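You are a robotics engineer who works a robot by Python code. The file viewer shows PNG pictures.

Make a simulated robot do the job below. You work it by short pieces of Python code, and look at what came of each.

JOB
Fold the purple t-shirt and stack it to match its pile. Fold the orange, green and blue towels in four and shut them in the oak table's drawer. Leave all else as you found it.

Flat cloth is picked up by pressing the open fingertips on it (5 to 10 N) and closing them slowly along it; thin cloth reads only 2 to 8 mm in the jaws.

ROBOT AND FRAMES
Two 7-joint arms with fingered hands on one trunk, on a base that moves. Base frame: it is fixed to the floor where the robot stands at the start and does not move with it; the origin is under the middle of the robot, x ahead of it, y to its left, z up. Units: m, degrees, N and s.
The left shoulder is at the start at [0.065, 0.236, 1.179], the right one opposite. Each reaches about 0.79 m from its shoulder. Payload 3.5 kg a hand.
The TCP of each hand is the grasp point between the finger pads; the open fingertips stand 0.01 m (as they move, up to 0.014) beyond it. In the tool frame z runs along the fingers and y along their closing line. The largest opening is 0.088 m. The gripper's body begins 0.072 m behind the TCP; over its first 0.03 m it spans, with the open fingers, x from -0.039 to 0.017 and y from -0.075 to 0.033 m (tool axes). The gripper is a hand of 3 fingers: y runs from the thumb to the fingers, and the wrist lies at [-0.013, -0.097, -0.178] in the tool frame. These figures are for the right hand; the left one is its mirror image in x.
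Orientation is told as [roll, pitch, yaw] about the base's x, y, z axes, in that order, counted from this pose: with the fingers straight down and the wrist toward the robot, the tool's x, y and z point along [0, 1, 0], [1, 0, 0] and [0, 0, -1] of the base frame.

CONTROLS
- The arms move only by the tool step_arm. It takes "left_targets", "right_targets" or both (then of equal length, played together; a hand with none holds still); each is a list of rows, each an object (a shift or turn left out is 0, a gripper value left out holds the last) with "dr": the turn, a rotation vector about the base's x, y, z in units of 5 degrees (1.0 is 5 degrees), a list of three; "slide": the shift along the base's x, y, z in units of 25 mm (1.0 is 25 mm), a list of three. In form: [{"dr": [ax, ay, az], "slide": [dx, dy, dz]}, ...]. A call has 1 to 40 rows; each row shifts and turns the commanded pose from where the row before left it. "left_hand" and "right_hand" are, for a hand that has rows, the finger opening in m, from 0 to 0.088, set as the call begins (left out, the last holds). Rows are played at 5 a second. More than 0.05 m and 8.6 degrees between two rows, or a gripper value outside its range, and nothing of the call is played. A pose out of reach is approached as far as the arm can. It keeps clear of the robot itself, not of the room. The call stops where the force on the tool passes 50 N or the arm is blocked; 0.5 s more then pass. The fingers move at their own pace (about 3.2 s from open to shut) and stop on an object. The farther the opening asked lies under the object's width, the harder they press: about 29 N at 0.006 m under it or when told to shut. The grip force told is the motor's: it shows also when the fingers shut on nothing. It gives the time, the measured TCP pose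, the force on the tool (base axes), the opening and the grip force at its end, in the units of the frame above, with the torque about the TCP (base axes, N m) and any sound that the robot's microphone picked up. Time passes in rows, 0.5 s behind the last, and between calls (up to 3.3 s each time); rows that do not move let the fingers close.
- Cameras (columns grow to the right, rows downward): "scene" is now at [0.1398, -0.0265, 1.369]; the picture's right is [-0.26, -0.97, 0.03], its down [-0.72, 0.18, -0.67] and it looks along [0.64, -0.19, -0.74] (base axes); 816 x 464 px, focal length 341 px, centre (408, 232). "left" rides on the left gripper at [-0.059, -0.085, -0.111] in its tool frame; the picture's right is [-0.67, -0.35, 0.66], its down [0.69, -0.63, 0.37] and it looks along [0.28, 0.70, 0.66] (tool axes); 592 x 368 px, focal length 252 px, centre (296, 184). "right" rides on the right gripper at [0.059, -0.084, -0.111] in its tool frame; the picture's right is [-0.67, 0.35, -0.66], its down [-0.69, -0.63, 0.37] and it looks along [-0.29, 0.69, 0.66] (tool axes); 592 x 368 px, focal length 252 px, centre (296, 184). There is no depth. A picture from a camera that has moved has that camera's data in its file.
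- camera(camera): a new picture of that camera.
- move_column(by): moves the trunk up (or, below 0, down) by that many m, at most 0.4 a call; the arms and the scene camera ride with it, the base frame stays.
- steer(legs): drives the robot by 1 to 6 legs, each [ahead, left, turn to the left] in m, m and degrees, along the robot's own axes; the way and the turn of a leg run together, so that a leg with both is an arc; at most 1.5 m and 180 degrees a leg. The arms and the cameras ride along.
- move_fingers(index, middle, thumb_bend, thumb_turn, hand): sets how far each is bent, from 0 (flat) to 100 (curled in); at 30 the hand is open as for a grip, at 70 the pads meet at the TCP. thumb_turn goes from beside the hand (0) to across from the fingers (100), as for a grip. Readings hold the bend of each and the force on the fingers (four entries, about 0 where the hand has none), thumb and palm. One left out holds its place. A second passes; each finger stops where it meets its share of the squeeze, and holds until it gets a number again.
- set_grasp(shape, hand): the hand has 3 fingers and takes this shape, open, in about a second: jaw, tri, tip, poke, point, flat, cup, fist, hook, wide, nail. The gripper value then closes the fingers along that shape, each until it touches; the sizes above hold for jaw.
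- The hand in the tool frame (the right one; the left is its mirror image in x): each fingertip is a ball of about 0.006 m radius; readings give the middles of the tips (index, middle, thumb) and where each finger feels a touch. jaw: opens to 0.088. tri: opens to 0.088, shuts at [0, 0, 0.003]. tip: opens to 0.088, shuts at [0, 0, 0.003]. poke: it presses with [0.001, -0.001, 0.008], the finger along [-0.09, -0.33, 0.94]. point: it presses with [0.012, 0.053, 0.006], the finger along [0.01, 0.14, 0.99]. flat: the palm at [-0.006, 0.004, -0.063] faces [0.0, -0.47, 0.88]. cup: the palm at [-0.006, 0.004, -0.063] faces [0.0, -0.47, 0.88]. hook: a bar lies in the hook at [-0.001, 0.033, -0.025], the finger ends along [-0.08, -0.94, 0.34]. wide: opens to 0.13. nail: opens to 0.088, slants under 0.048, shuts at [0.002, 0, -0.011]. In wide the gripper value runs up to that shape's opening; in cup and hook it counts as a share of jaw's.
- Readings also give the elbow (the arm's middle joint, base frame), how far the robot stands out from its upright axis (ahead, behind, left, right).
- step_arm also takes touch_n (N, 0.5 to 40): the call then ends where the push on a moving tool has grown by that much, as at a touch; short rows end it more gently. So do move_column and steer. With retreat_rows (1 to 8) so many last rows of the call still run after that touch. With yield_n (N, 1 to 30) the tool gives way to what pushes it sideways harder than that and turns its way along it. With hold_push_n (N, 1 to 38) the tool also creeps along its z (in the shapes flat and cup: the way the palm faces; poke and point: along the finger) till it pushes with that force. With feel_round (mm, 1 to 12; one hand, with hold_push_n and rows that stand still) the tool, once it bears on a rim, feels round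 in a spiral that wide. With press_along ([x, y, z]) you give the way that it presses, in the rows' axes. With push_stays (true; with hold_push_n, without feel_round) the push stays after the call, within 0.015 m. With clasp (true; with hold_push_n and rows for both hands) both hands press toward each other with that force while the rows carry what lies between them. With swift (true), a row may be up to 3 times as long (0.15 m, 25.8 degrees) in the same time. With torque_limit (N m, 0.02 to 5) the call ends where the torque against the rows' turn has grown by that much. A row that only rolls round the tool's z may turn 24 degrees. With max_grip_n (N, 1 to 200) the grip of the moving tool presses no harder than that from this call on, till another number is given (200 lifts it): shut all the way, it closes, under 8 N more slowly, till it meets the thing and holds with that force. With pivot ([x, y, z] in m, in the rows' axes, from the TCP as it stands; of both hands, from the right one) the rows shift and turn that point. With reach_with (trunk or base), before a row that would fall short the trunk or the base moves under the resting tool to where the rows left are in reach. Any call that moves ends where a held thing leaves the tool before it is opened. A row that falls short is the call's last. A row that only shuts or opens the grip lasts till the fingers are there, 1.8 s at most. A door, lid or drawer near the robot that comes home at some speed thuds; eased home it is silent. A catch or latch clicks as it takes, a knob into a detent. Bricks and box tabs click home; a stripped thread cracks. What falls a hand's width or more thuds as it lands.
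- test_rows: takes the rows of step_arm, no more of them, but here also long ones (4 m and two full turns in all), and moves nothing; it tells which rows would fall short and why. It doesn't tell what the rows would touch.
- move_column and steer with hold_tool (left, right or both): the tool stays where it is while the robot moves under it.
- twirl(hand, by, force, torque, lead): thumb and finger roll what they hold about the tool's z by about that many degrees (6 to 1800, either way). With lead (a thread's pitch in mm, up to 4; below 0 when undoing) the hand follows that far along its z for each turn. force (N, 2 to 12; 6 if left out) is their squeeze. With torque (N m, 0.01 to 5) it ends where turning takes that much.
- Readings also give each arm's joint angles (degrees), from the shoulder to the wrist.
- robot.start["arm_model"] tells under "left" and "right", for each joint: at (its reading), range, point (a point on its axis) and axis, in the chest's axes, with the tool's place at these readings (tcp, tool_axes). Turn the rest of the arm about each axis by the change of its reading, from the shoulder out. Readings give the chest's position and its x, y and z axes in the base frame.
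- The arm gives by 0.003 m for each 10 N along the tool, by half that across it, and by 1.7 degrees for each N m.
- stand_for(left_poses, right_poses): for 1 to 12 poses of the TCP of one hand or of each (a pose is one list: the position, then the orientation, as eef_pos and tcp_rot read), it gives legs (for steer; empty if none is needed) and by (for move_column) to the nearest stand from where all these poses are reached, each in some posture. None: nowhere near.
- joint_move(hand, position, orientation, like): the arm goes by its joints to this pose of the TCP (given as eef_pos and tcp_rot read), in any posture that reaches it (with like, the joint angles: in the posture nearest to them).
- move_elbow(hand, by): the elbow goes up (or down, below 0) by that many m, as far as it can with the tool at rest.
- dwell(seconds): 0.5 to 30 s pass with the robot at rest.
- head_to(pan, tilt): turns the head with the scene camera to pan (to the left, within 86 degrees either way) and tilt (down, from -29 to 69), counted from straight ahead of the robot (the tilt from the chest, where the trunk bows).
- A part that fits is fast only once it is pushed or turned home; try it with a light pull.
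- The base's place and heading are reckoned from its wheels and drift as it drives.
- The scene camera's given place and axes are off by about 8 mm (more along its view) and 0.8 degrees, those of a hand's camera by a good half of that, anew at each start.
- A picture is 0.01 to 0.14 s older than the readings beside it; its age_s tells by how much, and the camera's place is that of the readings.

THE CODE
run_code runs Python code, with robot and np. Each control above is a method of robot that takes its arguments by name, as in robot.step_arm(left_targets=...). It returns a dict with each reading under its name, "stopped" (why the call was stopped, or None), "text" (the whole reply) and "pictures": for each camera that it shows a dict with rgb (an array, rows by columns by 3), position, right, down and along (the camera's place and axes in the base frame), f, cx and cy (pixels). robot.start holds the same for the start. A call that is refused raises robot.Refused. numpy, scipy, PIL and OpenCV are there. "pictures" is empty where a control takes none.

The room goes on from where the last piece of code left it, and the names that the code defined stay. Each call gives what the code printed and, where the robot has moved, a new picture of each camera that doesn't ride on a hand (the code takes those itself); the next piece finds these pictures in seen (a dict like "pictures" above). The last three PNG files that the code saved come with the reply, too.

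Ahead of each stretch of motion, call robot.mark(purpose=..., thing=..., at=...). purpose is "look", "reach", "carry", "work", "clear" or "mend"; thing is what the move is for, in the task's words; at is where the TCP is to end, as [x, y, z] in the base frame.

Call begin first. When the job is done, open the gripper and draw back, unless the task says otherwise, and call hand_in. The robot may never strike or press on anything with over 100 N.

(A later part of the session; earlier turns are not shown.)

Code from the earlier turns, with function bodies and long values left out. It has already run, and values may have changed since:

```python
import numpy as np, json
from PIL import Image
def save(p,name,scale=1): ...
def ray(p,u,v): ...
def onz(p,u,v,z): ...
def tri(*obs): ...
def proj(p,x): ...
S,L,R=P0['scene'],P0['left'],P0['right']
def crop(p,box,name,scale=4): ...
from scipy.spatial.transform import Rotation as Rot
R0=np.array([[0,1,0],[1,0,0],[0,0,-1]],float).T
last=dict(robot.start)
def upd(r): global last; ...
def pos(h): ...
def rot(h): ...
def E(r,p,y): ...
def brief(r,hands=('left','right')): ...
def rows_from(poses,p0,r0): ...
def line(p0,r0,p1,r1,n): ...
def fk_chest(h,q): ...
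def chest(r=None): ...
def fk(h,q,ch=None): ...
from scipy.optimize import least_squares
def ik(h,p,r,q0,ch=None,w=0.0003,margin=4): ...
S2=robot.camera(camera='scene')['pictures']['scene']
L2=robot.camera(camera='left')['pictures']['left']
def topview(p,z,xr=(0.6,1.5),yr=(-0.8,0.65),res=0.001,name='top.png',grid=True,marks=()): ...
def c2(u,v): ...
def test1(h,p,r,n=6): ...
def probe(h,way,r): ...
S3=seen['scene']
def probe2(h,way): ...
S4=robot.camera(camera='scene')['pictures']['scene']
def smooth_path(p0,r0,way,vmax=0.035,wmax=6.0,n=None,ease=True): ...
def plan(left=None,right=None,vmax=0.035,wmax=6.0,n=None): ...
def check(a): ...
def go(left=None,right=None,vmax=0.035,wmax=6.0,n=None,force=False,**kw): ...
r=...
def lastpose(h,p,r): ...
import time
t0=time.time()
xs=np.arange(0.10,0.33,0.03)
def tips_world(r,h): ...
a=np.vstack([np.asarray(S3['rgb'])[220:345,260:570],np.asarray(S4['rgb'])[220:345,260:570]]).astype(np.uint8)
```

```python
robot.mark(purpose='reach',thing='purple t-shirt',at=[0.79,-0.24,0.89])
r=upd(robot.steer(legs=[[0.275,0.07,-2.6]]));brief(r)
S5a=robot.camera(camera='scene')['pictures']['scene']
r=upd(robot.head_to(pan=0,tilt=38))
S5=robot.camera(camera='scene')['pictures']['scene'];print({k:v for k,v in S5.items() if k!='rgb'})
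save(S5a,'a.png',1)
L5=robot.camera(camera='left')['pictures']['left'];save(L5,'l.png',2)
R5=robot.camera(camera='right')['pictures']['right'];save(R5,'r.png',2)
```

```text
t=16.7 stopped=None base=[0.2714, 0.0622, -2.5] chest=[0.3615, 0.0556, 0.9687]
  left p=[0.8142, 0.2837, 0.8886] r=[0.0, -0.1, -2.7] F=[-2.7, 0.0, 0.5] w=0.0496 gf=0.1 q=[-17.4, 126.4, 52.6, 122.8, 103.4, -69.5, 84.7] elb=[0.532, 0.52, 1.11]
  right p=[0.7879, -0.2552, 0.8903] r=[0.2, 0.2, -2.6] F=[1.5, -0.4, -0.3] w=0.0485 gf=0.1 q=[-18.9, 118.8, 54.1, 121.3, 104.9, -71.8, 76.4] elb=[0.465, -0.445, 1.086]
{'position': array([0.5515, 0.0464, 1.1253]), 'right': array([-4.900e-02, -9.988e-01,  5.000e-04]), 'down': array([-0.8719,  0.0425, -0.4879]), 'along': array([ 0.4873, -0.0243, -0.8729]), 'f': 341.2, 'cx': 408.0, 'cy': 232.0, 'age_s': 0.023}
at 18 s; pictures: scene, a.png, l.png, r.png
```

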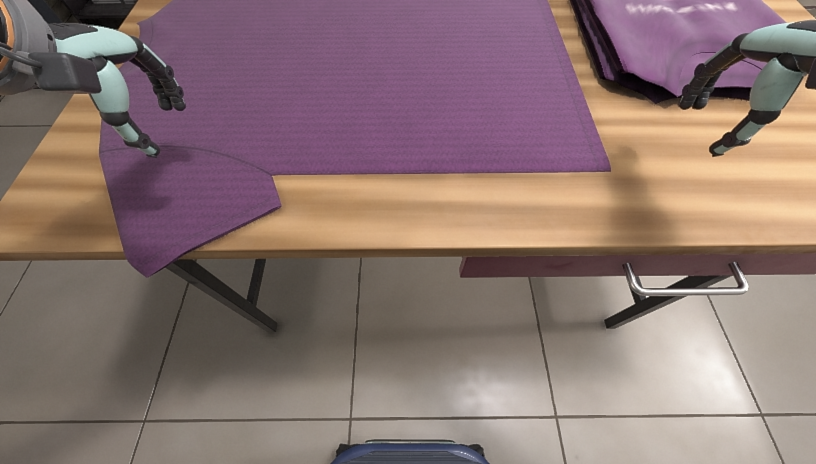

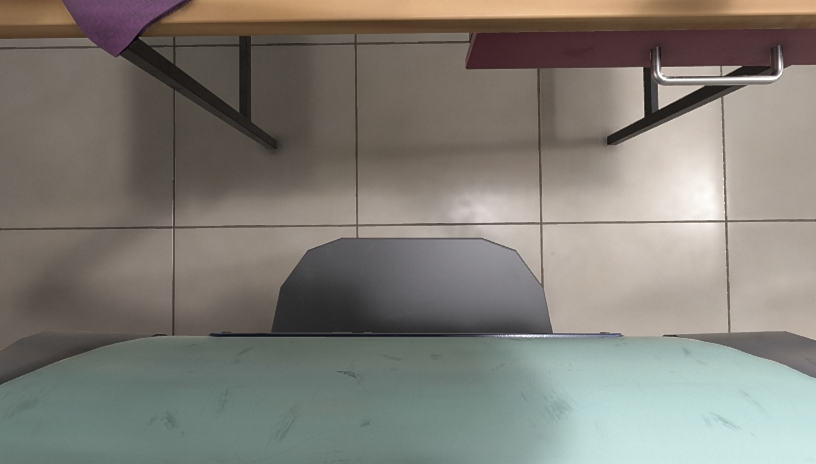

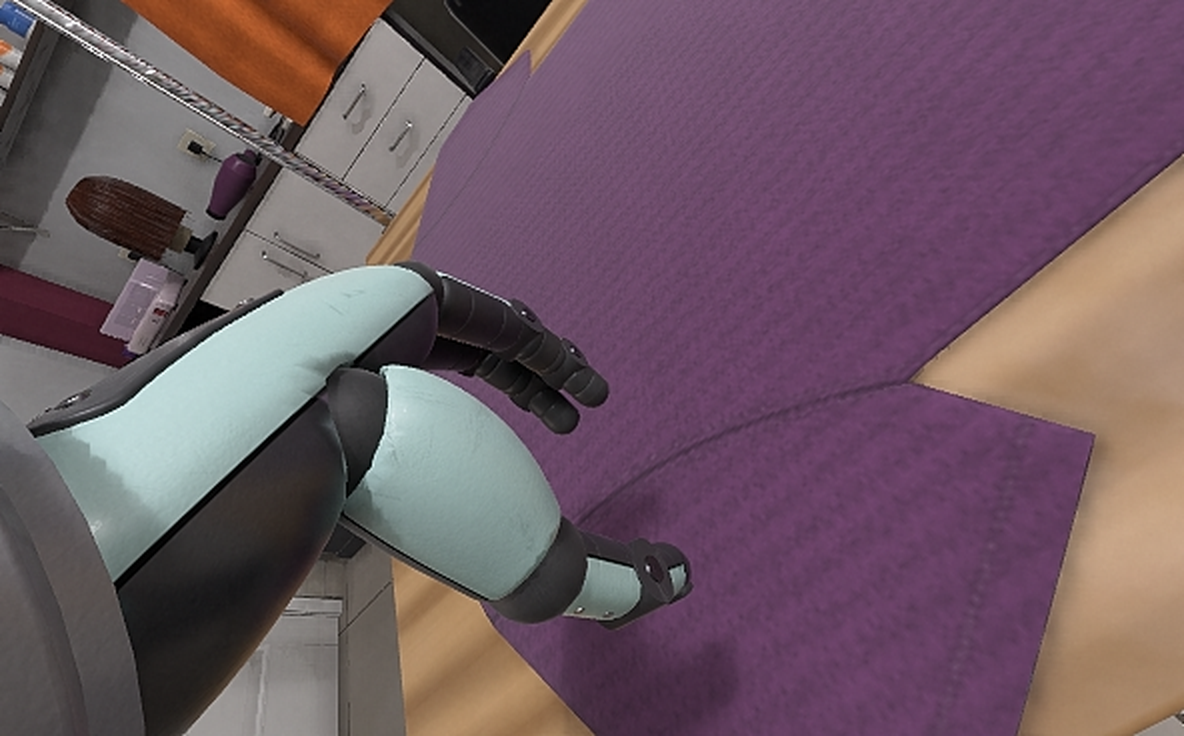

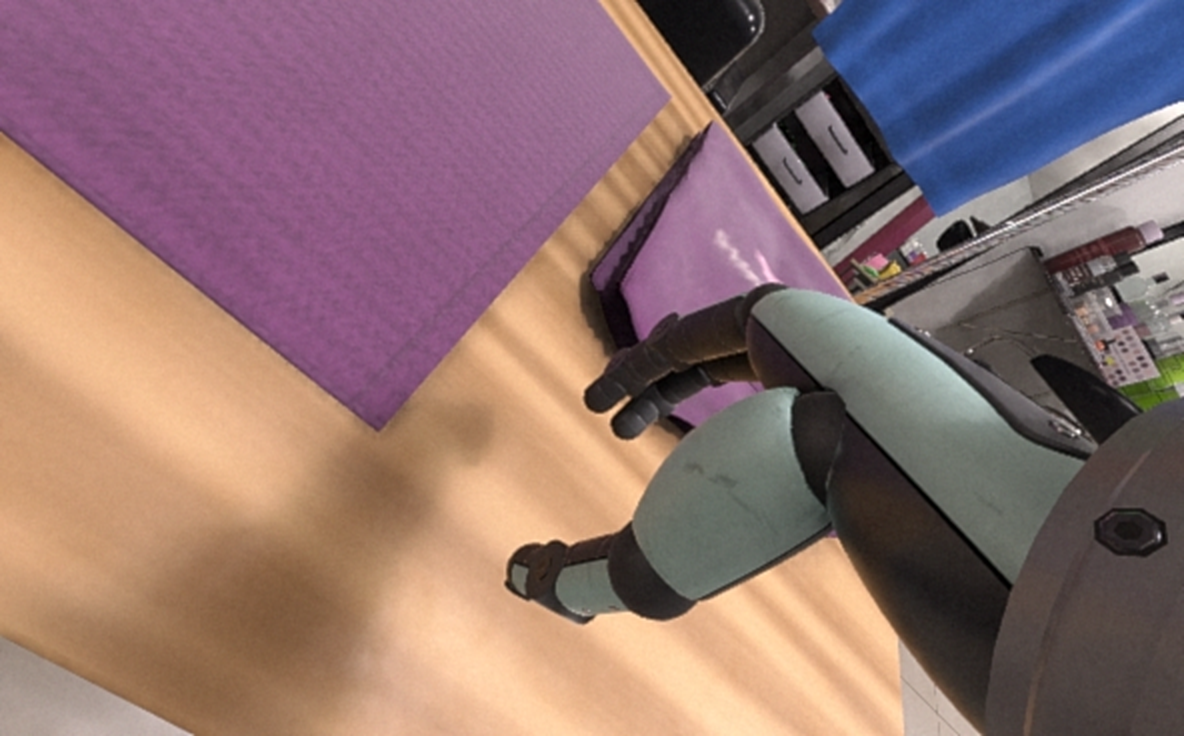

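```python
def handcam(h,p,r):
    Rm=r.as_matrix()@R0;s=1 if h=='right' else -1
    c=np.array([0.059*s,-0.084,-0.111]);rt=np.array([-0.67,0.35*s,-0.66*s]);dn=np.array([-0.69*s,-0.63,0.37]);al=np.array([-0.29*s,0.69,0.66])
    return dict(position=np.array(p)+Rm@c,right=Rm@rt,down=Rm@dn,along=Rm@al,f=252,cx=296,cy=184)
T=[[0.51,0.05,0.70],[0.43,0.05,0.80],[0.51,0.05,0.55]]
best=[]
for y in range(0,130,10):
  for pt in range(-10,50,10):
    for rl in range(-20,50,10):
        rr=E(rl,pt,y);c=handcam('right',[0.76,-0.23,0.89],rr)
        uv=np.array([proj(c,t) for t in T])
        if all((np.array(t)-c['position'])@c['along']>0 for t in T) and uv[:,0].min()>25 and uv[:,0].max()<240 and uv[:,1].min()>15 and uv[:,1].max()<350:
            best.append((round(rr.magnitude()*57.3),rl,pt,y,uv.round().tolist()))
best.sort();print(best[:5])
print('left tips',[proj(S5,t).round(1) for t in tips_world(last,'left')]);print('right tips',[proj(S5,t).round(1) for t in tips_world(last,'right')])
print('sleeve inner',tri((S5,280.5,207),(L5,547.5,217)),tri((S5,280.5,207),(S2,*c2(495,716))))
print('armpit',tri((S5,273,175),(L5,456,191)))
print('hem',tri((S5,611,171),(R5,190,216)),tri((S5,611,171),(S2,*c2(968,691))))
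```

```text
[(68, 40, 20, 60, [[130.0, 135.0], [25.0, 98.0], [172.0, 178.0]]), (74, 30, 10, 70, [[138.0, 105.0], [49.0, 35.0], [162.0, 160.0]]), (75, 30, 0, 70, [[128.0, 130.0], [48.0, 59.0], [145.0, 187.0]]), (75, 40, 20, 70, [[162.0, 114.0], [74.0, 67.0], [196.0, 159.0]]), (75, 40, 30, 70, [[162.0, 87.0], [65.0, 43.0], [202.0, 131.0]])]
left tips [array([166.6, 105.8]), array([152.8, 105. ]), array([139.4, 151.8])]
right tips [array([689.4, 103.1]), array([701.9, 104.7]), array([720.6, 149.7])]
sleeve inner (array([0.7677, 0.1824, 0.8011]), [0.0045, 0.0045]) (array([0.7508, 0.1685, 0.8336]), [0.0016, 0.0016])
armpit (array([0.817 , 0.1998, 0.7958]), [0.0056, 0.0056])
hem (array([ 0.8028, -0.2135,  0.7997]), [0.0029, 0.0029]) (array([ 0.8078, -0.2143,  0.8035]), [0.0042, 0.0042])
at 18 s; pictures: none, as the robot has not moved
```

```python
r5=dict(last)
robot.mark(purpose='look',thing='gap between my trunk and the oak table',at=[0.79,-0.22,0.88])
r=go(right=[([0.79,-0.22,0.88],E(30,5,70))],wmax=8)
R6=robot.camera(camera='right')['pictures']['right'];save(R6,'r.png',2.5)
r6=dict(last)
```

```text
right hand would fall short: row 11, 12, 13 (row 11: joint 1, 5 at its end (1 is at the shoulder); short by 0.001 m and 7.0 degrees; another posture of the arm reaches the last pose; with reach_with the robot looks for a place from which the rows are in reach)
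right fingertips at the last pose, as now bent (base frame): [[0.795, -0.189, 0.878], [0.806, -0.194, 0.871], [0.778, -0.249, 0.881]]
Traceback (most recent call last):
  File "code19", line 4, in <module>
    r=go(right=[([0.79,-0.22,0.88],E(30,5,70))],wmax=8)
  File "code13", line 25, in go
    if not check(a) and not force: raise RuntimeError('not in reach')
                                   ^^^^^^^^^^^^^^^^^^^^^^^^^^^^^^^^^^
RuntimeError: not in reach
at 18 s; pictures: scene
```

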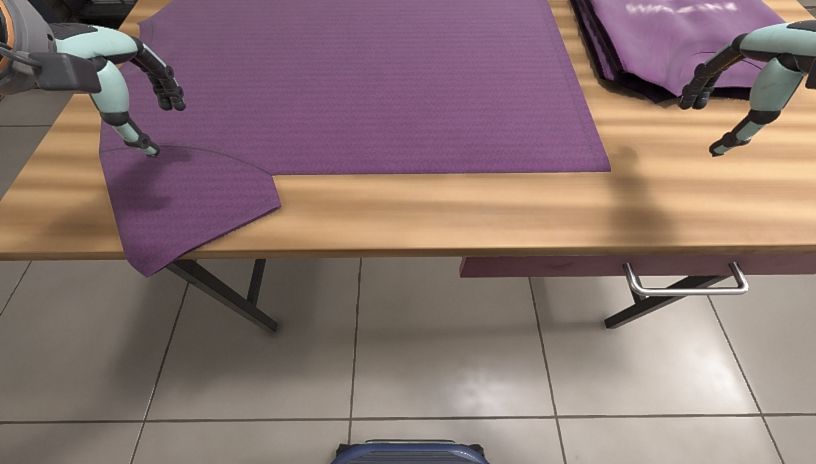

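```python
res=[]
for p in ([0.79,-0.22,0.88],[0.84,-0.2,0.87],[0.80,-0.15,0.87]):
  for o in [(40,20,60),(30,20,60),(20,30,60),(10,40,50),(0,45,50),(20,10,80),(0,20,90),(10,10,90),(20,40,40)]:
    rr=E(*o);c=handcam('right',p,rr);uv=np.array([proj(c,t) for t in T]).round()
    t=robot.test_rows(**plan(right=[(p,rr)],wmax=8))['text'].split('\n')[0]
    print(p,o,uv.tolist(),'OK' if 'every' in t else t[28:110])
```

```text
[0.79, -0.22, 0.88] (40, 20, 60) [[108.0, 139.0], [-8.0, 101.0], [156.0, 182.0]]  row 9, 10, 11 (row 9: joint 1, 5 at its end (1 is at the shoulder); short by 0.00
[0.79, -0.22, 0.88] (30, 20, 60) [[78.0, 98.0], [-64.0, 33.0], [128.0, 151.0]]  row 11 (row 11: joint 1, 5 at its end (1 is at the shoulder); short by 0.001 m an
[0.79, -0.22, 0.88] (20, 30, 60) [[57.0, 20.0], [-135.0, -87.0], [118.0, 86.0]] OK
[0.79, -0.22, 0.88] (10, 40, 50) [[-15.0, -46.0], [-355.0, -209.0], [80.0, 34.0]] OK
[0.79, -0.22, 0.88] (0, 45, 50) [[-48.0, -168.0], [-618.0, -564.0], [68.0, -44.0]]  row 11 (row 11: joint 2 at its end (1 is at the shoulder); short by 0.003 m and 5
[0.79, -0.22, 0.88] (20, 10, 80) [[140.0, 51.0], [59.0, -53.0], [154.0, 116.0]]  row 12, 13 (row 12: joint 1, 5 at its end (1 is at the shoulder); short by 0.001 
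[0.79, -0.22, 0.88] (0, 20, 90) [[197.0, -67.0], [145.0, -264.0], [183.0, 13.0]] OK
[0.79, -0.22, 0.88] (10, 10, 90) [[177.0, 14.0], [127.0, -111.0], [171.0, 81.0]] OK
[0.79, -0.22, 0.88] (20, 40, 40) [[-8.0, 77.0], [-254.0, 47.0], [85.0, 115.0]] OK
[0.84, -0.2, 0.87] (40, 20, 60) [[69.0, 150.0], [-65.0, 113.0], [129.0, 191.0]]  row 9, 10, 11 (row 9: joint 1, 5 at its end (1 is at the shoulder); short by 0.00
[0.84, -0.2, 0.87] (30, 20, 60) [[31.0, 104.0], [-143.0, 36.0], [96.0, 158.0]]  row 10, 11 (row 10: joint 2, 5 at its end (1 is at the shoulder); short by 0.005 
[0.84, -0.2, 0.87] (20, 30, 60) [[1.0, 22.0], [-244.0, -96.0], [82.0, 90.0]]  row 10, 11 (row 10: joint 2 at its end (1 is at the shoulder); short by 0.007 m a
[0.84, -0.2, 0.87] (10, 40, 50) [[-87.0, -39.0], [-535.0, -220.0], [40.0, 42.0]]  row 9, 10, 11 (row 9: joint 2 at its end (1 is at the shoulder); short by 0.008 m
[0.84, -0.2, 0.87] (0, 45, 50) [[-146.0, -178.0], [-996.0, -681.0], [19.0, -43.0]]  row 8, 9, 10, 11 (row 8: joint 2 at its end (1 is at the shoulder); short by 0.00
[0.84, -0.2, 0.87] (20, 10, 80) [[98.0, 36.0], [-5.0, -82.0], [122.0, 108.0]]  row 12, 13 (row 12: joint 1, 2, 5 at its end (1 is at the shoulder); short by 0.0
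[0.84, -0.2, 0.87] (0, 20, 90) [[153.0, -111.0], [69.0, -364.0], [152.0, -12.0]] OK
[0.84, -0.2, 0.87] (10, 10, 90) [[139.0, -13.0], [71.0, -159.0], [142.0, 64.0]]  row 15 (row 15: joint 2, 5 at its end (1 is at the shoulder); short by 0.004 m an
[0.84, -0.2, 0.87] (20, 40, 40) [[-57.0, 102.0], [-350.0, 84.0], [56.0, 133.0]]  row 7, 8, 9 (row 7: joint 2 at its end (1 is at the shoulder); short by 0.003 m a
[0.8, -0.15, 0.87] (40, 20, 60) [[88.0, 172.0], [-50.0, 140.0], [145.0, 210.0]]  row 10, 11 (row 10: joint 1, 5 at its end (1 is at the shoulder); short by 0.008 
[0.8, -0.15, 0.87] (30, 20, 60) [[53.0, 133.0], [-122.0, 73.0], [114.0, 180.0]]  row 11 (row 11: joint 2, 5 at its end (1 is at the shoulder); short by 0.005 m an
[0.8, -0.15, 0.87] (20, 30, 60) [[31.0, 63.0], [-200.0, -34.0], [103.0, 118.0]]  row 10, 11 (row 10: joint 2 at its end (1 is at the shoulder); short by 0.007 m a
[0.8, -0.15, 0.87] (10, 40, 50) [[-31.0, 18.0], [-403.0, -104.0], [72.0, 76.0]]  row 9, 10, 11 (row 9: joint 2 at its end (1 is at the shoulder); short by 0.008 m
[0.8, -0.15, 0.87] (0, 45, 50) [[-67.0, -83.0], [-660.0, -376.0], [57.0, 6.0]]  row 8, 9, 10, 11 (row 8: joint 2 at its end (1 is at the shoulder); short by 0.00
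[0.8, -0.15, 0.87] (20, 10, 80) [[102.0, 67.0], [-7.0, -50.0], [127.0, 134.0]]  row 13 (row 13: joint 1, 2, 5 at its end (1 is at the shoulder); short by 0.004 m
[0.8, -0.15, 0.87] (0, 20, 90) [[148.0, -66.0], [56.0, -306.0], [148.0, 21.0]] OK
[0.8, -0.15, 0.87] (10, 10, 90) [[136.0, 19.0], [61.0, -128.0], [140.0, 91.0]] OK
[0.8, -0.15, 0.87] (20, 40, 40) [[-8.0, 132.0], [-269.0, 132.0], [88.0, 153.0]]  row 8, 9 (row 8: joint 2 at its end (1 is at the shoulder); short by 0.01 m and 5
at 18 s; pictures: scene
```

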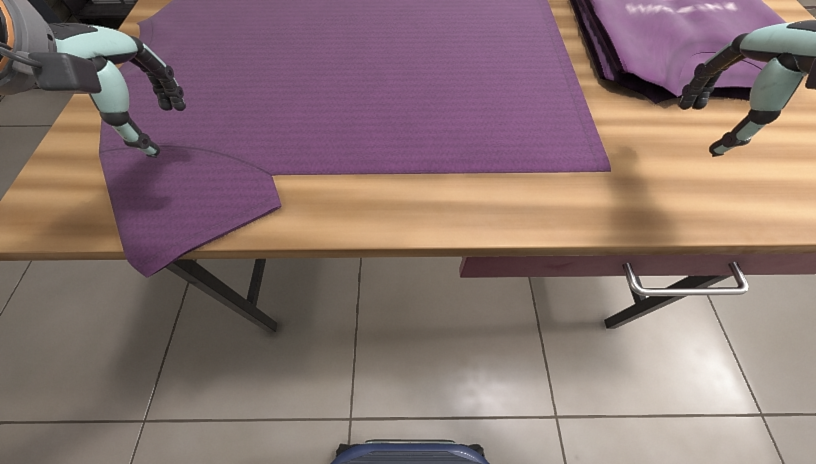

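```python
for p,o in [([0.77,-0.21,0.88],(22,14,72)),([0.77,-0.21,0.88],(20,18,68)),([0.77,-0.21,0.88],(20,25,62))]:
    rr=E(*o);c=handcam('right',p,rr);print(np.array([proj(c,t) for t in T]).round().tolist())
    if check(plan(right=[(p,rr)],wmax=8)): break
else: raise RuntimeError
robot.mark(purpose='look',thing='gap between my trunk and the oak table',at=p)
r=go(right=[(p,rr)],wmax=8)
R6=robot.camera(camera='right')['pictures']['right'];save(R6,'r.png',2.5)
r6=dict(last)
```

```text
[[120.0, 62.0], [11.0, -38.0], [145.0, 125.0]]
t=20.9 stopped=None base=[0.2713, 0.0622, -2.5] chest=[0.3616, 0.0556, 0.9688]
  left p=[0.814, 0.2836, 0.8885] r=[0.0, -0.1, -2.7] F=[1.1, -0.1, -1.8] w=0.0496 gf=0.0 q=[-17.4, 126.4, 52.6, 122.9, 103.3, -69.5, 84.8] elb=[0.532, 0.52, 1.111]
  right p=[0.7696, -0.2105, 0.8803] r=[21.0, 14.1, 69.7] F=[1.2, -0.4, 0.4] w=0.0485 gf=0.0 q=[-66.5, 136.0, 99.2, 86.4, 163.7, -101.6, 0.7] elb=[0.557, -0.409, 1.046]
at 21 s; pictures: scene, r.png
```

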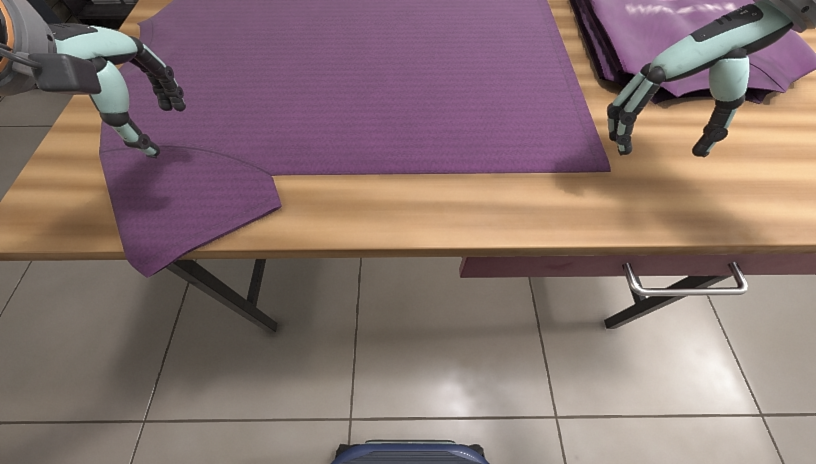

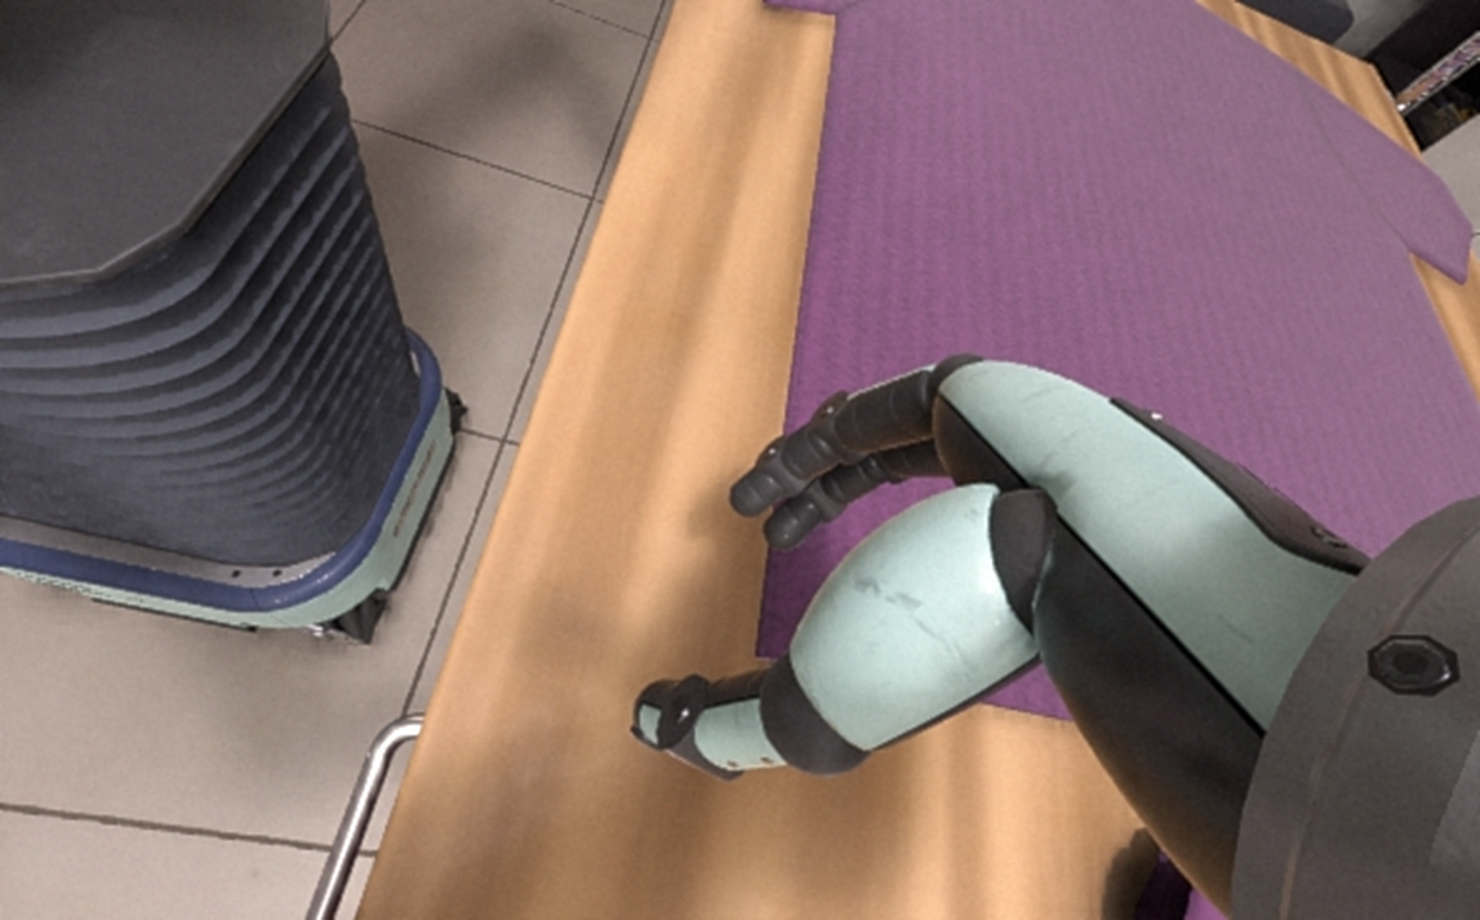

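```python
print(tri((R6,74,92),(S5a,482,238)),tri((R6,132,18),(S5a,342,238)),tri((R6,41,109),(S5a,516,250)))
S6=seen['scene']
crop(S5,(120,70,220,170),'c1.png',8);crop(S5,(660,70,760,170),'c2.png',8);crop(S6,(600,90,730,170),'c3.png',8)
print([proj(S6,t).round(1) for t in tips_world(r6,'right')])
```

```text
(array([ 0.5068, -0.0345,  0.7163]), [0.001, 0.001]) (array([0.5157, 0.1231, 0.721 ]), [0.0025, 0.0025]) (array([ 0.4911, -0.0715,  0.7192]), [0.0004, 0.0004])
[array([627. , 149.5]), array([625.6, 145.4]), array([703. , 151.8])]
at 21 s; pictures: c1.png, c2.png, c3.png
```

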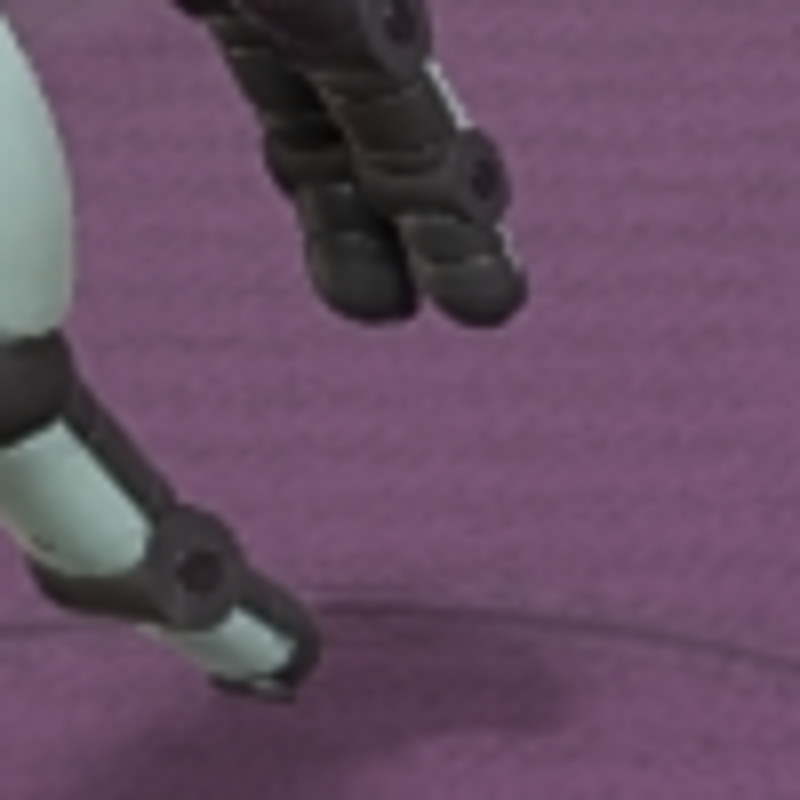

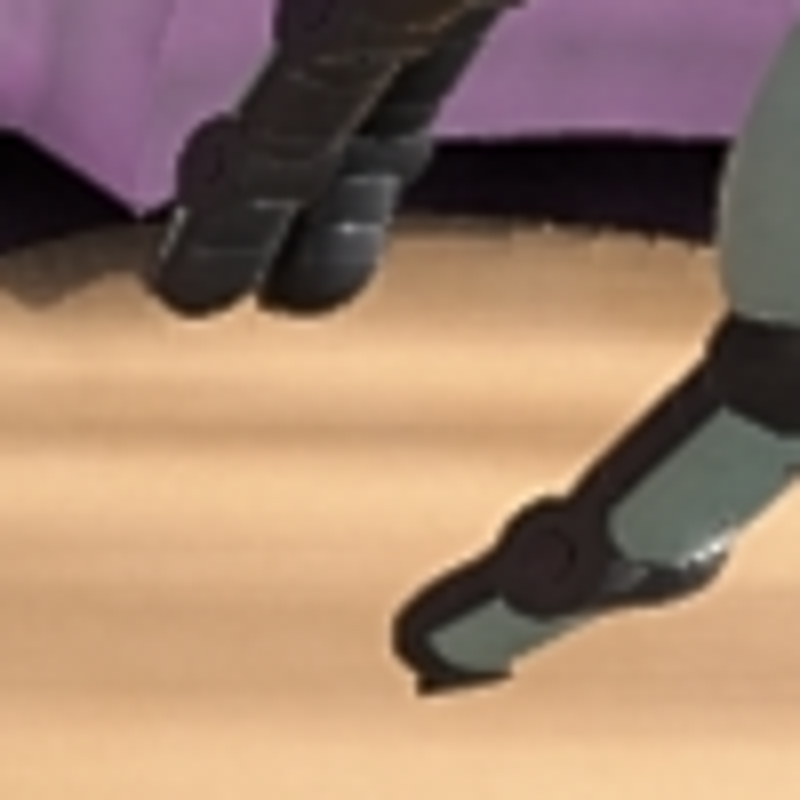

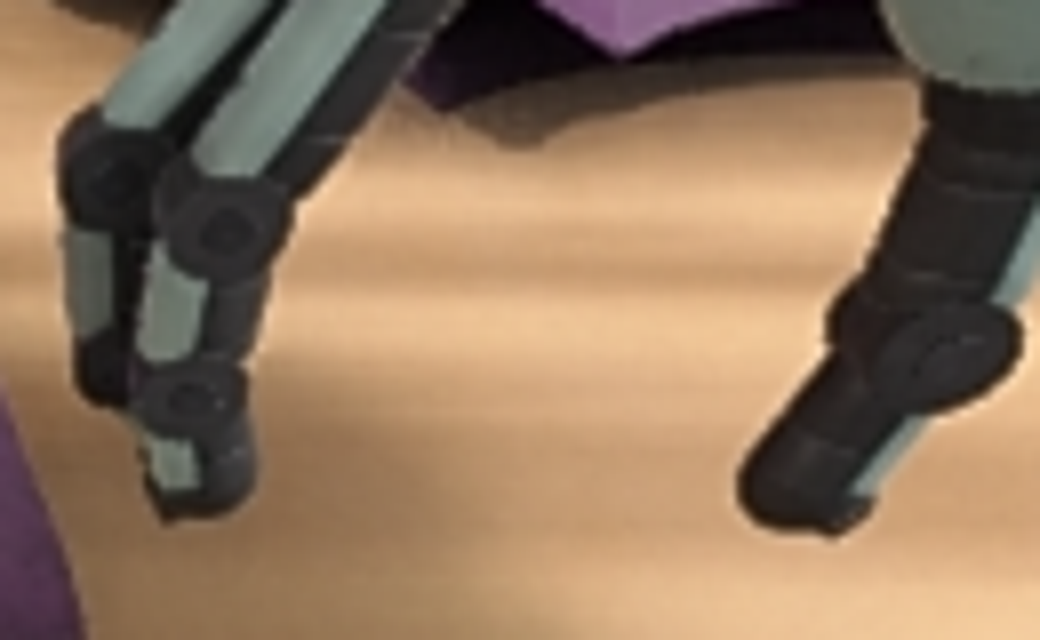

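```python
CAL={'scene':np.zeros(6),'left':np.zeros(6),'right':np.zeros(6)}
def corr(p,c):
    B=np.array([p['right'],p['down'],p['along']],float).T
    U,_,Vt=np.linalg.svd(B);B=U@Vt
    B2=B@Rot.from_rotvec(np.radians(c[3:])).as_matrix()
    q=dict(p);q['position']=np.array(p['position'])+B@c[:3];q['right'],q['down'],q['along']=B2.T
    return q
def cam(name,fn=None,scale=2):
    p=corr(robot.camera(camera=name)['pictures'][name],CAL[name])
    if fn: save(p,fn,scale)
    return p
tl,tr,t6,t0_=tips_world(r5,'left'),tips_world(r5,'right'),tips_world(r6,'right'),tips_world(robot.start,'right')
tl0=tips_world(robot.start,'left')
known=[('scene',S5,tl[0],(179.5,105)),('scene',S5,tl[1],(165,104)),('scene',S5,tl[2],(153.5,150.5)),('scene',S5,tr[0],(685.5,103.5)),('scene',S5,tr[1],(700,102)),('scene',S5,tr[2],(715.5,149.5)),
 ('scene',S6,t6[0],(625.5,148.5)),('scene',S6,t6[2],(699,150)),('scene',S,t0_[0],(548,299)),('scene',S,t0_[2],(583.5,350)),
 ('left',L5,tl[0],(295,194.5)),('left',L5,tl[1],(281,208)),('left',L5,tl[2],(335,284)),('right',R5,tr[0],(300.5,198)),('right',R5,tr[1],(314,211)),('right',R5,tr[2],(264,285))]
# name: (plane, obs, ) ; moved=1 when seen after the drive
F={'hemN':('c',[('scene',S,(406.3,178),0),('scene',S2,c2(968,691),0),('left',L,(469.7,80),0),('scene',S5,(611,171),1),('right',R5,(190,216),1),('right',R6,(302.5,263),1)]),
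 'hemF':('c',[('scene',S,(377.7,90.2),0),('scene',S2,c2(905,425),0),('left',L,(346.5,20),0),('right',R5,(335,48.5),1)]),
 'slv':('c',[('scene',S2,c2(495,716),0),('left',L2,(376.5,28.5),0),('left',L,(322.5,231),0),('scene',S5,(280.5,207),1),('left',L5,(547.5,217),1)]),
 'pit':('c',[('scene',S2,c2(487,679),0),('left',L2,(357,31.5),0),('left',L,(309,220.5),0),('scene',S5,(273,175),1),('left',L5,(456,191),1),('right',R6,(334,5.5),1)]),
 'neckN':('c',[('scene',S2,c2(246,556),0),('left',L2,(245.5,104),0),('scene',S,(129.5,168),0)]),
 'tNL':('t',[('scene',S,(75,249),0),('scene',S2,(192,321.5),0),('scene',S3,(162,22),0)]),
 'tNR':('t',[('scene',S,(579,184),0),('scene',S2,(699.5,339),0),('scene',S3,(731,39),0)]),
 'tFL':('t',[('scene',S2,c2(360,382),0),('left',L2,(221.5,62.5),0),('right',R6,(549,25),1)]),
 'tFR':('t',[('scene',S2,c2(1231,398),0),('scene',S,(486,70.5),0)]),
 'f1':('f',[('scene',S,(460,372),0),('scene',S3,(501.8,229),0),('scene',S4,(526,145),0)]),
 'f2':('f',[('scene',S,(305,406),0),('scene',S3,(357.5,223),0),('scene',S4,(343,138),0)]),
 'dbl':(None,[('scene',S3,(424,69),0),('scene',S2,(423,359.5),0),('scene',S,(348,244),0),('left',L,(439.5,198),0),('scene',S5,(461,277.5),1),('scene',S5a,(466,68.5),1)]),
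}
names=list(F)
def res(x):
    cal={'scene':x[0:6],'left':x[6:12],'right':x[12:18]};zt=x[18];od=x[19:22];pts=x[22:].reshape(-1,3)
    o=[]
    for c,p,X,uv in known: o+=list((proj(corr(p,cal[c]),X)-uv)/(1.2 if c=='scene' else 2.5))
    for n,X in zip(names,pts):
        pl,obs=F[n]
        if pl: o.append((X[2]-{'c':zt+0.002,'t':zt,'f':0}[pl])/0.001)
        for c,p,uv,mv in obs:
            Y=X+(np.array([od[0]-od[2]*(X[1]-0.06),od[1]+od[2]*(X[0]-0.27),0]) if mv else 0)
            o+=list((proj(corr(p,cal[c]),Y)-uv)/0.8)
    o+=list(x[0:3]/0.008)+list(x[3:6]/0.6)+list(x[6:9]/0.004)+list(x[9:12]/0.4)+list(x[12:15]/0.004)+list(x[15:18]/0.4)+list(od/0.01)
    return np.array(o)
x0=np.r_[np.zeros(18),0.8,0,0,0,np.concatenate([onz(F[n][1][0][1],*F[n][1][0][2],{'f':0,None:0.7}.get(F[n][0],0.8)) for n in names])]
s=least_squares(res,x0,loss='soft_l1',x_scale='jac');x=s.x
print('rms',np.sqrt(np.mean(res(x)**2)),np.abs(res(x)).max())
print(x[:18].reshape(3,6).round(4),'zt',x[18],'odo',x[19:22])
for n,X in zip(names,x[22:].reshape(-1,3)): print(n,X.round(4))
CAL={'scene':x[0:6].copy(),'left':x[6:12].copy(),'right':x[12:18].copy()}
ZT=x[18]
topview(corr(S2,CAL['scene']),ZT+0.002)
topview(corr(S5,CAL['scene']),ZT+0.002,name='top2.png')
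```

```text
rms 0.5304078222855962 1.9700185867845952
[[-0.0012  0.0042 -0.0103  0.0222 -0.4074 -0.1254]
 [-0.0013 -0.0012  0.0036 -0.0352 -0.018  -0.4635]
 [ 0.     -0.0052 -0.002  -0.262  -0.1651  0.0222]] zt 0.8017952820125805 odo [-0.0055774  -0.00212204  0.00491242]
hemN [ 0.8045 -0.2105  0.8039]
hemF [ 1.298  -0.2319  0.8038]
slv [0.7738 0.1862 0.8039]
pit [0.8195 0.2033 0.8035]
neckN [1.0055 0.4846 0.8038]
tNL [0.7345 0.5212 0.8018]
tNR [ 0.6832 -0.6478  0.8018]
tFL [1.4311 0.498  0.8018]
tFR [ 1.3816 -0.6826  0.8018]
f1 [ 0.5423 -0.3785 -0.    ]
f2 [0.567  0.2212 0.    ]
dbl [ 0.7243 -0.0323  0.6794]
at 21 s; pictures: top.png, top2.png
```

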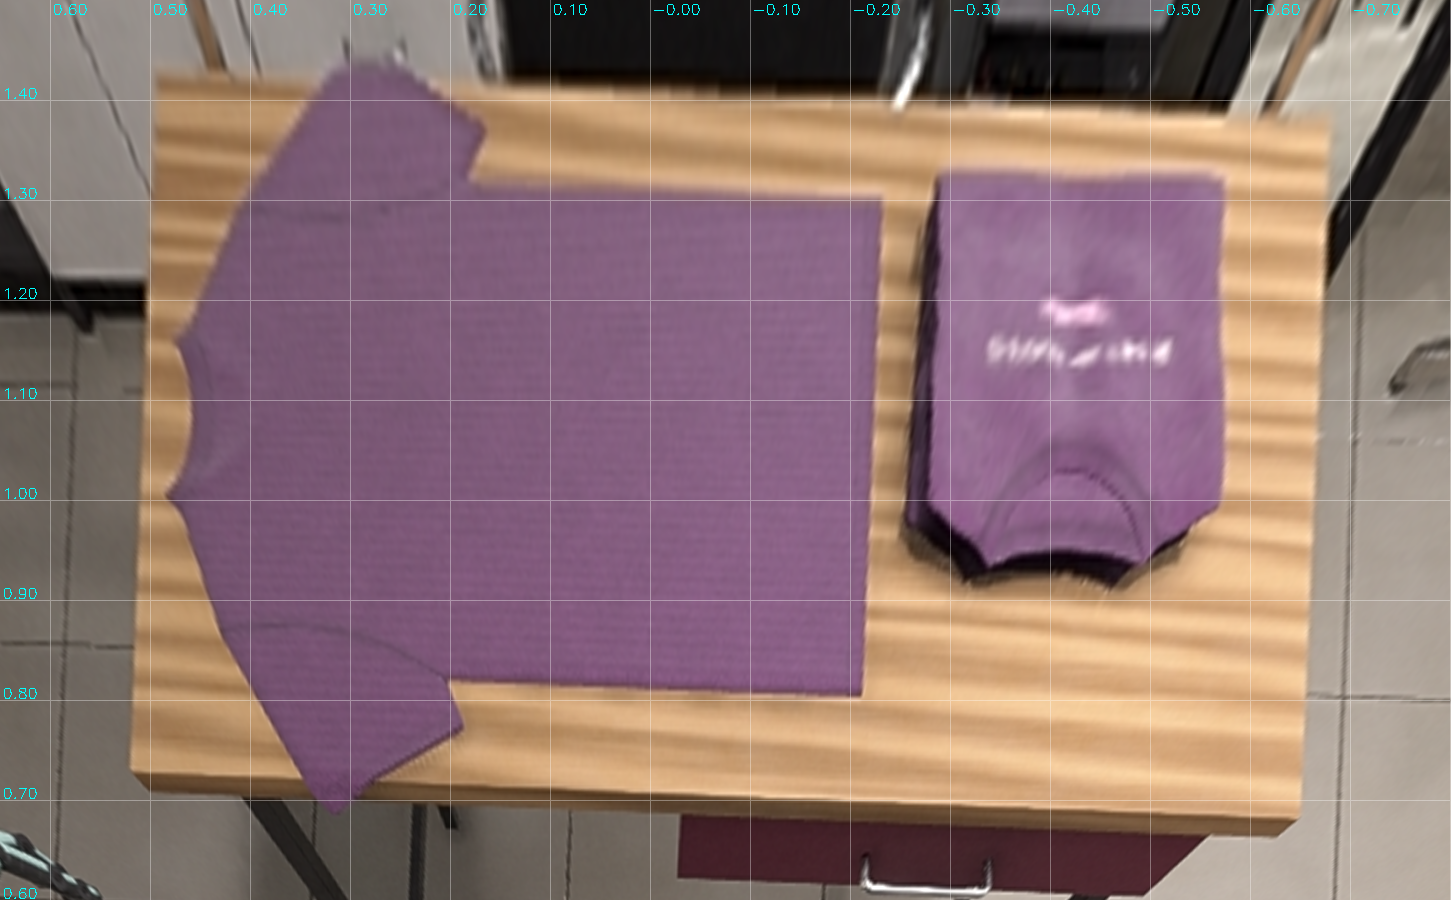

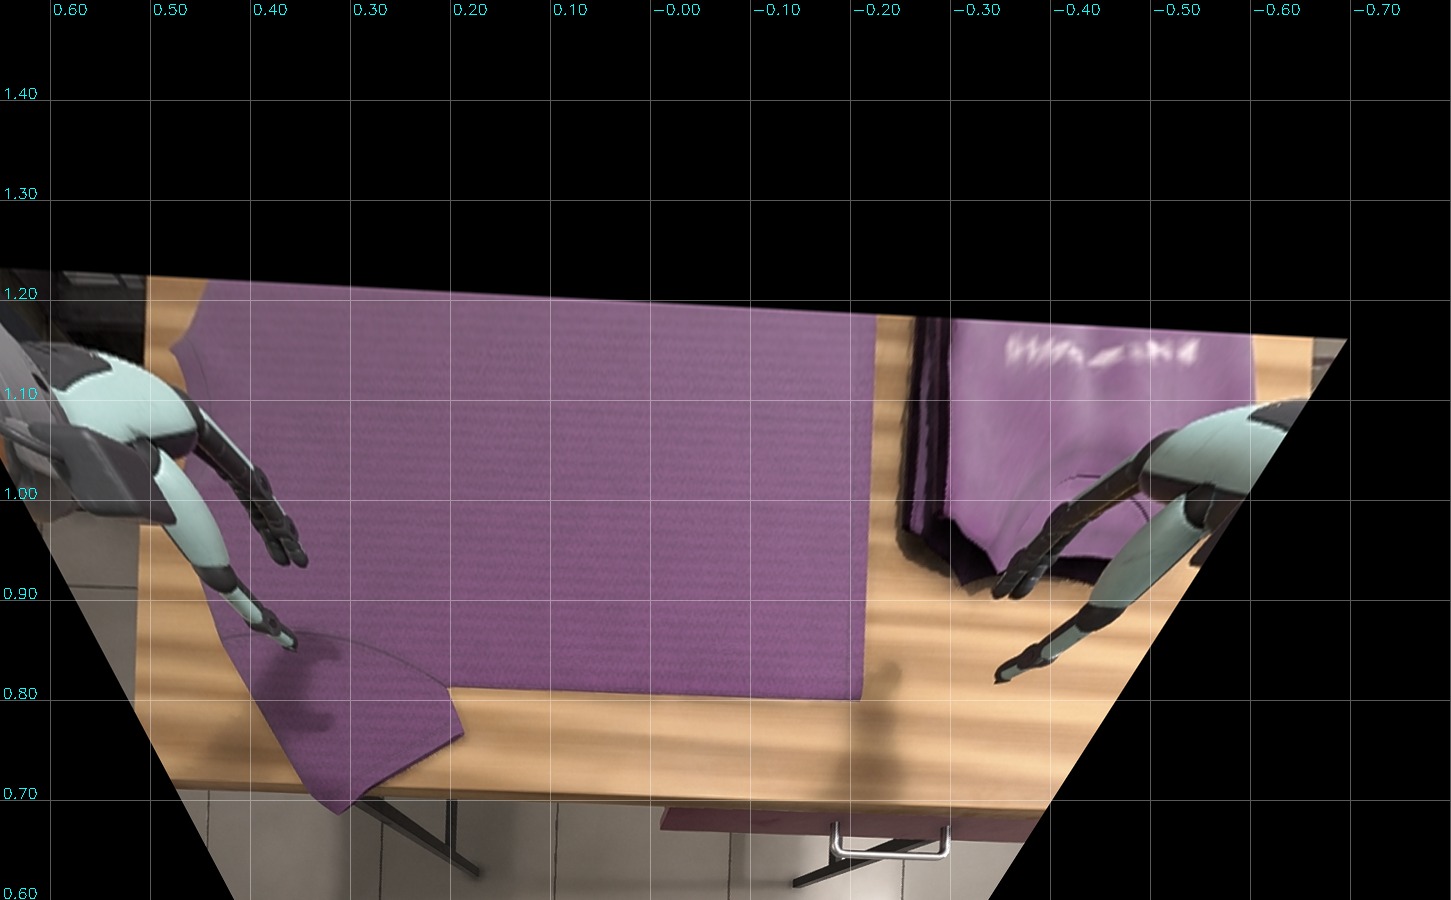

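```python
cS2,cS5,cS=corr(S2,CAL['scene']),corr(S6,CAL['scene']),corr(S,CAL['scene'])
cS5b=corr(S5,CAL['scene']);cS5b['position']=cS5b['position']+[0.005,0,0]
print('pile neck L',tri((cS2,*c2(1072,600)),(cS5b,677.5,97),(corr(R,CAL['right']),373,17),(cS,437.7,144)))
print('pile sh L',tri((cS2,*c2(993,563)),(corr(L,CAL['left']),431.5,25.5),(cS,411,133.5)))
print('pile sh R',tri((cS2,*c2(1284,566)),(corr(R,CAL['right']),429.5,83),(cS,501,124)))
print('pile far L',tri((cS2,*c2(944,416)),(corr(L,CAL['left']),357.5,2),(cS,391,85.5)))
for z in (0.835,0.845):
    print(z,[onz(cS2,*c2(*uv),z).round(3)[:2].tolist() for uv in [(944,416),(1170,418),(1284,566),(1238,597),(1072,600),(993,563)]])
Y=-2.0
a=plan(left=[([0.763,0.30,0.83],E(0,0,Y)),([0.763,0.30,0.812],E(0,0,Y))],right=[([0.8235,-0.19,0.84],E(0,0,Y)),([0.8235,-0.19,0.812],E(0,0,Y))],wmax=8);print(check(a))
for x,pt in [(1.08,0),(1.09,0),(1.10,0),(1.08,10)]:
    print(x,pt,test1('left',[x,0.29,0.825],E(0,pt,Y)))
```

```text
pile neck L (array([ 0.9144, -0.3298,  0.819 ]), [0.0015, 0.0005, 0.002, 0.0006])
pile sh L (array([ 0.9325, -0.2548,  0.8495]), [0.0015, 0.0002, 0.0016])
pile sh R (array([ 0.9472, -0.538 ,  0.8357]), [0.0016, 0.0011, 0.0006])
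pile far L (array([ 1.2539, -0.2707,  0.8385]), [0.0008, 0.0003, 0.0005])
0.835 [[1.262, -0.272], [1.258, -0.545], [0.947, -0.537], [0.898, -0.472], [0.892, -0.319], [0.951, -0.261]]
0.845 [[1.243, -0.267], [1.238, -0.536], [0.932, -0.527], [0.884, -0.463], [0.879, -0.313], [0.936, -0.256]]
True
1.08 0 left hand would fall short: row 4, 5, 6 (row 4: joint 2 at its end (1 is at the shoulder); short by 0.014 m and 0.0 degrees; another posture of the arm reaches the last pose; with reach_with the robot looks for a place from which the rows are in reach)
1.09 0 left hand would fall short: row 4, 5, 6 (row 4: joint 2 at its end (1 is at the shoulder); short by 0.021 m and 0.0 degrees; another posture of the arm reaches the last pose; with reach_with the robot looks for a place from which the rows are in reach)
1.1 0 left hand would fall short: row 4, 5, 6 (row 4: joint 2 at its end (1 is at the shoulder); short by 0.029 m and 0.0 degrees; another posture of the arm reaches the last pose; with reach_with the robot looks for a place from which the rows are in reach)
1.08 10 left hand would fall short: row 4, 5, 6 (row 4: joint 2 at its end (1 is at the shoulder); short by 0.031 m and 1.0 degrees; another posture of the arm reaches the last pose; with reach_with the robot looks for a place from which the rows are in reach)
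at 21 s; pictures: scene
```

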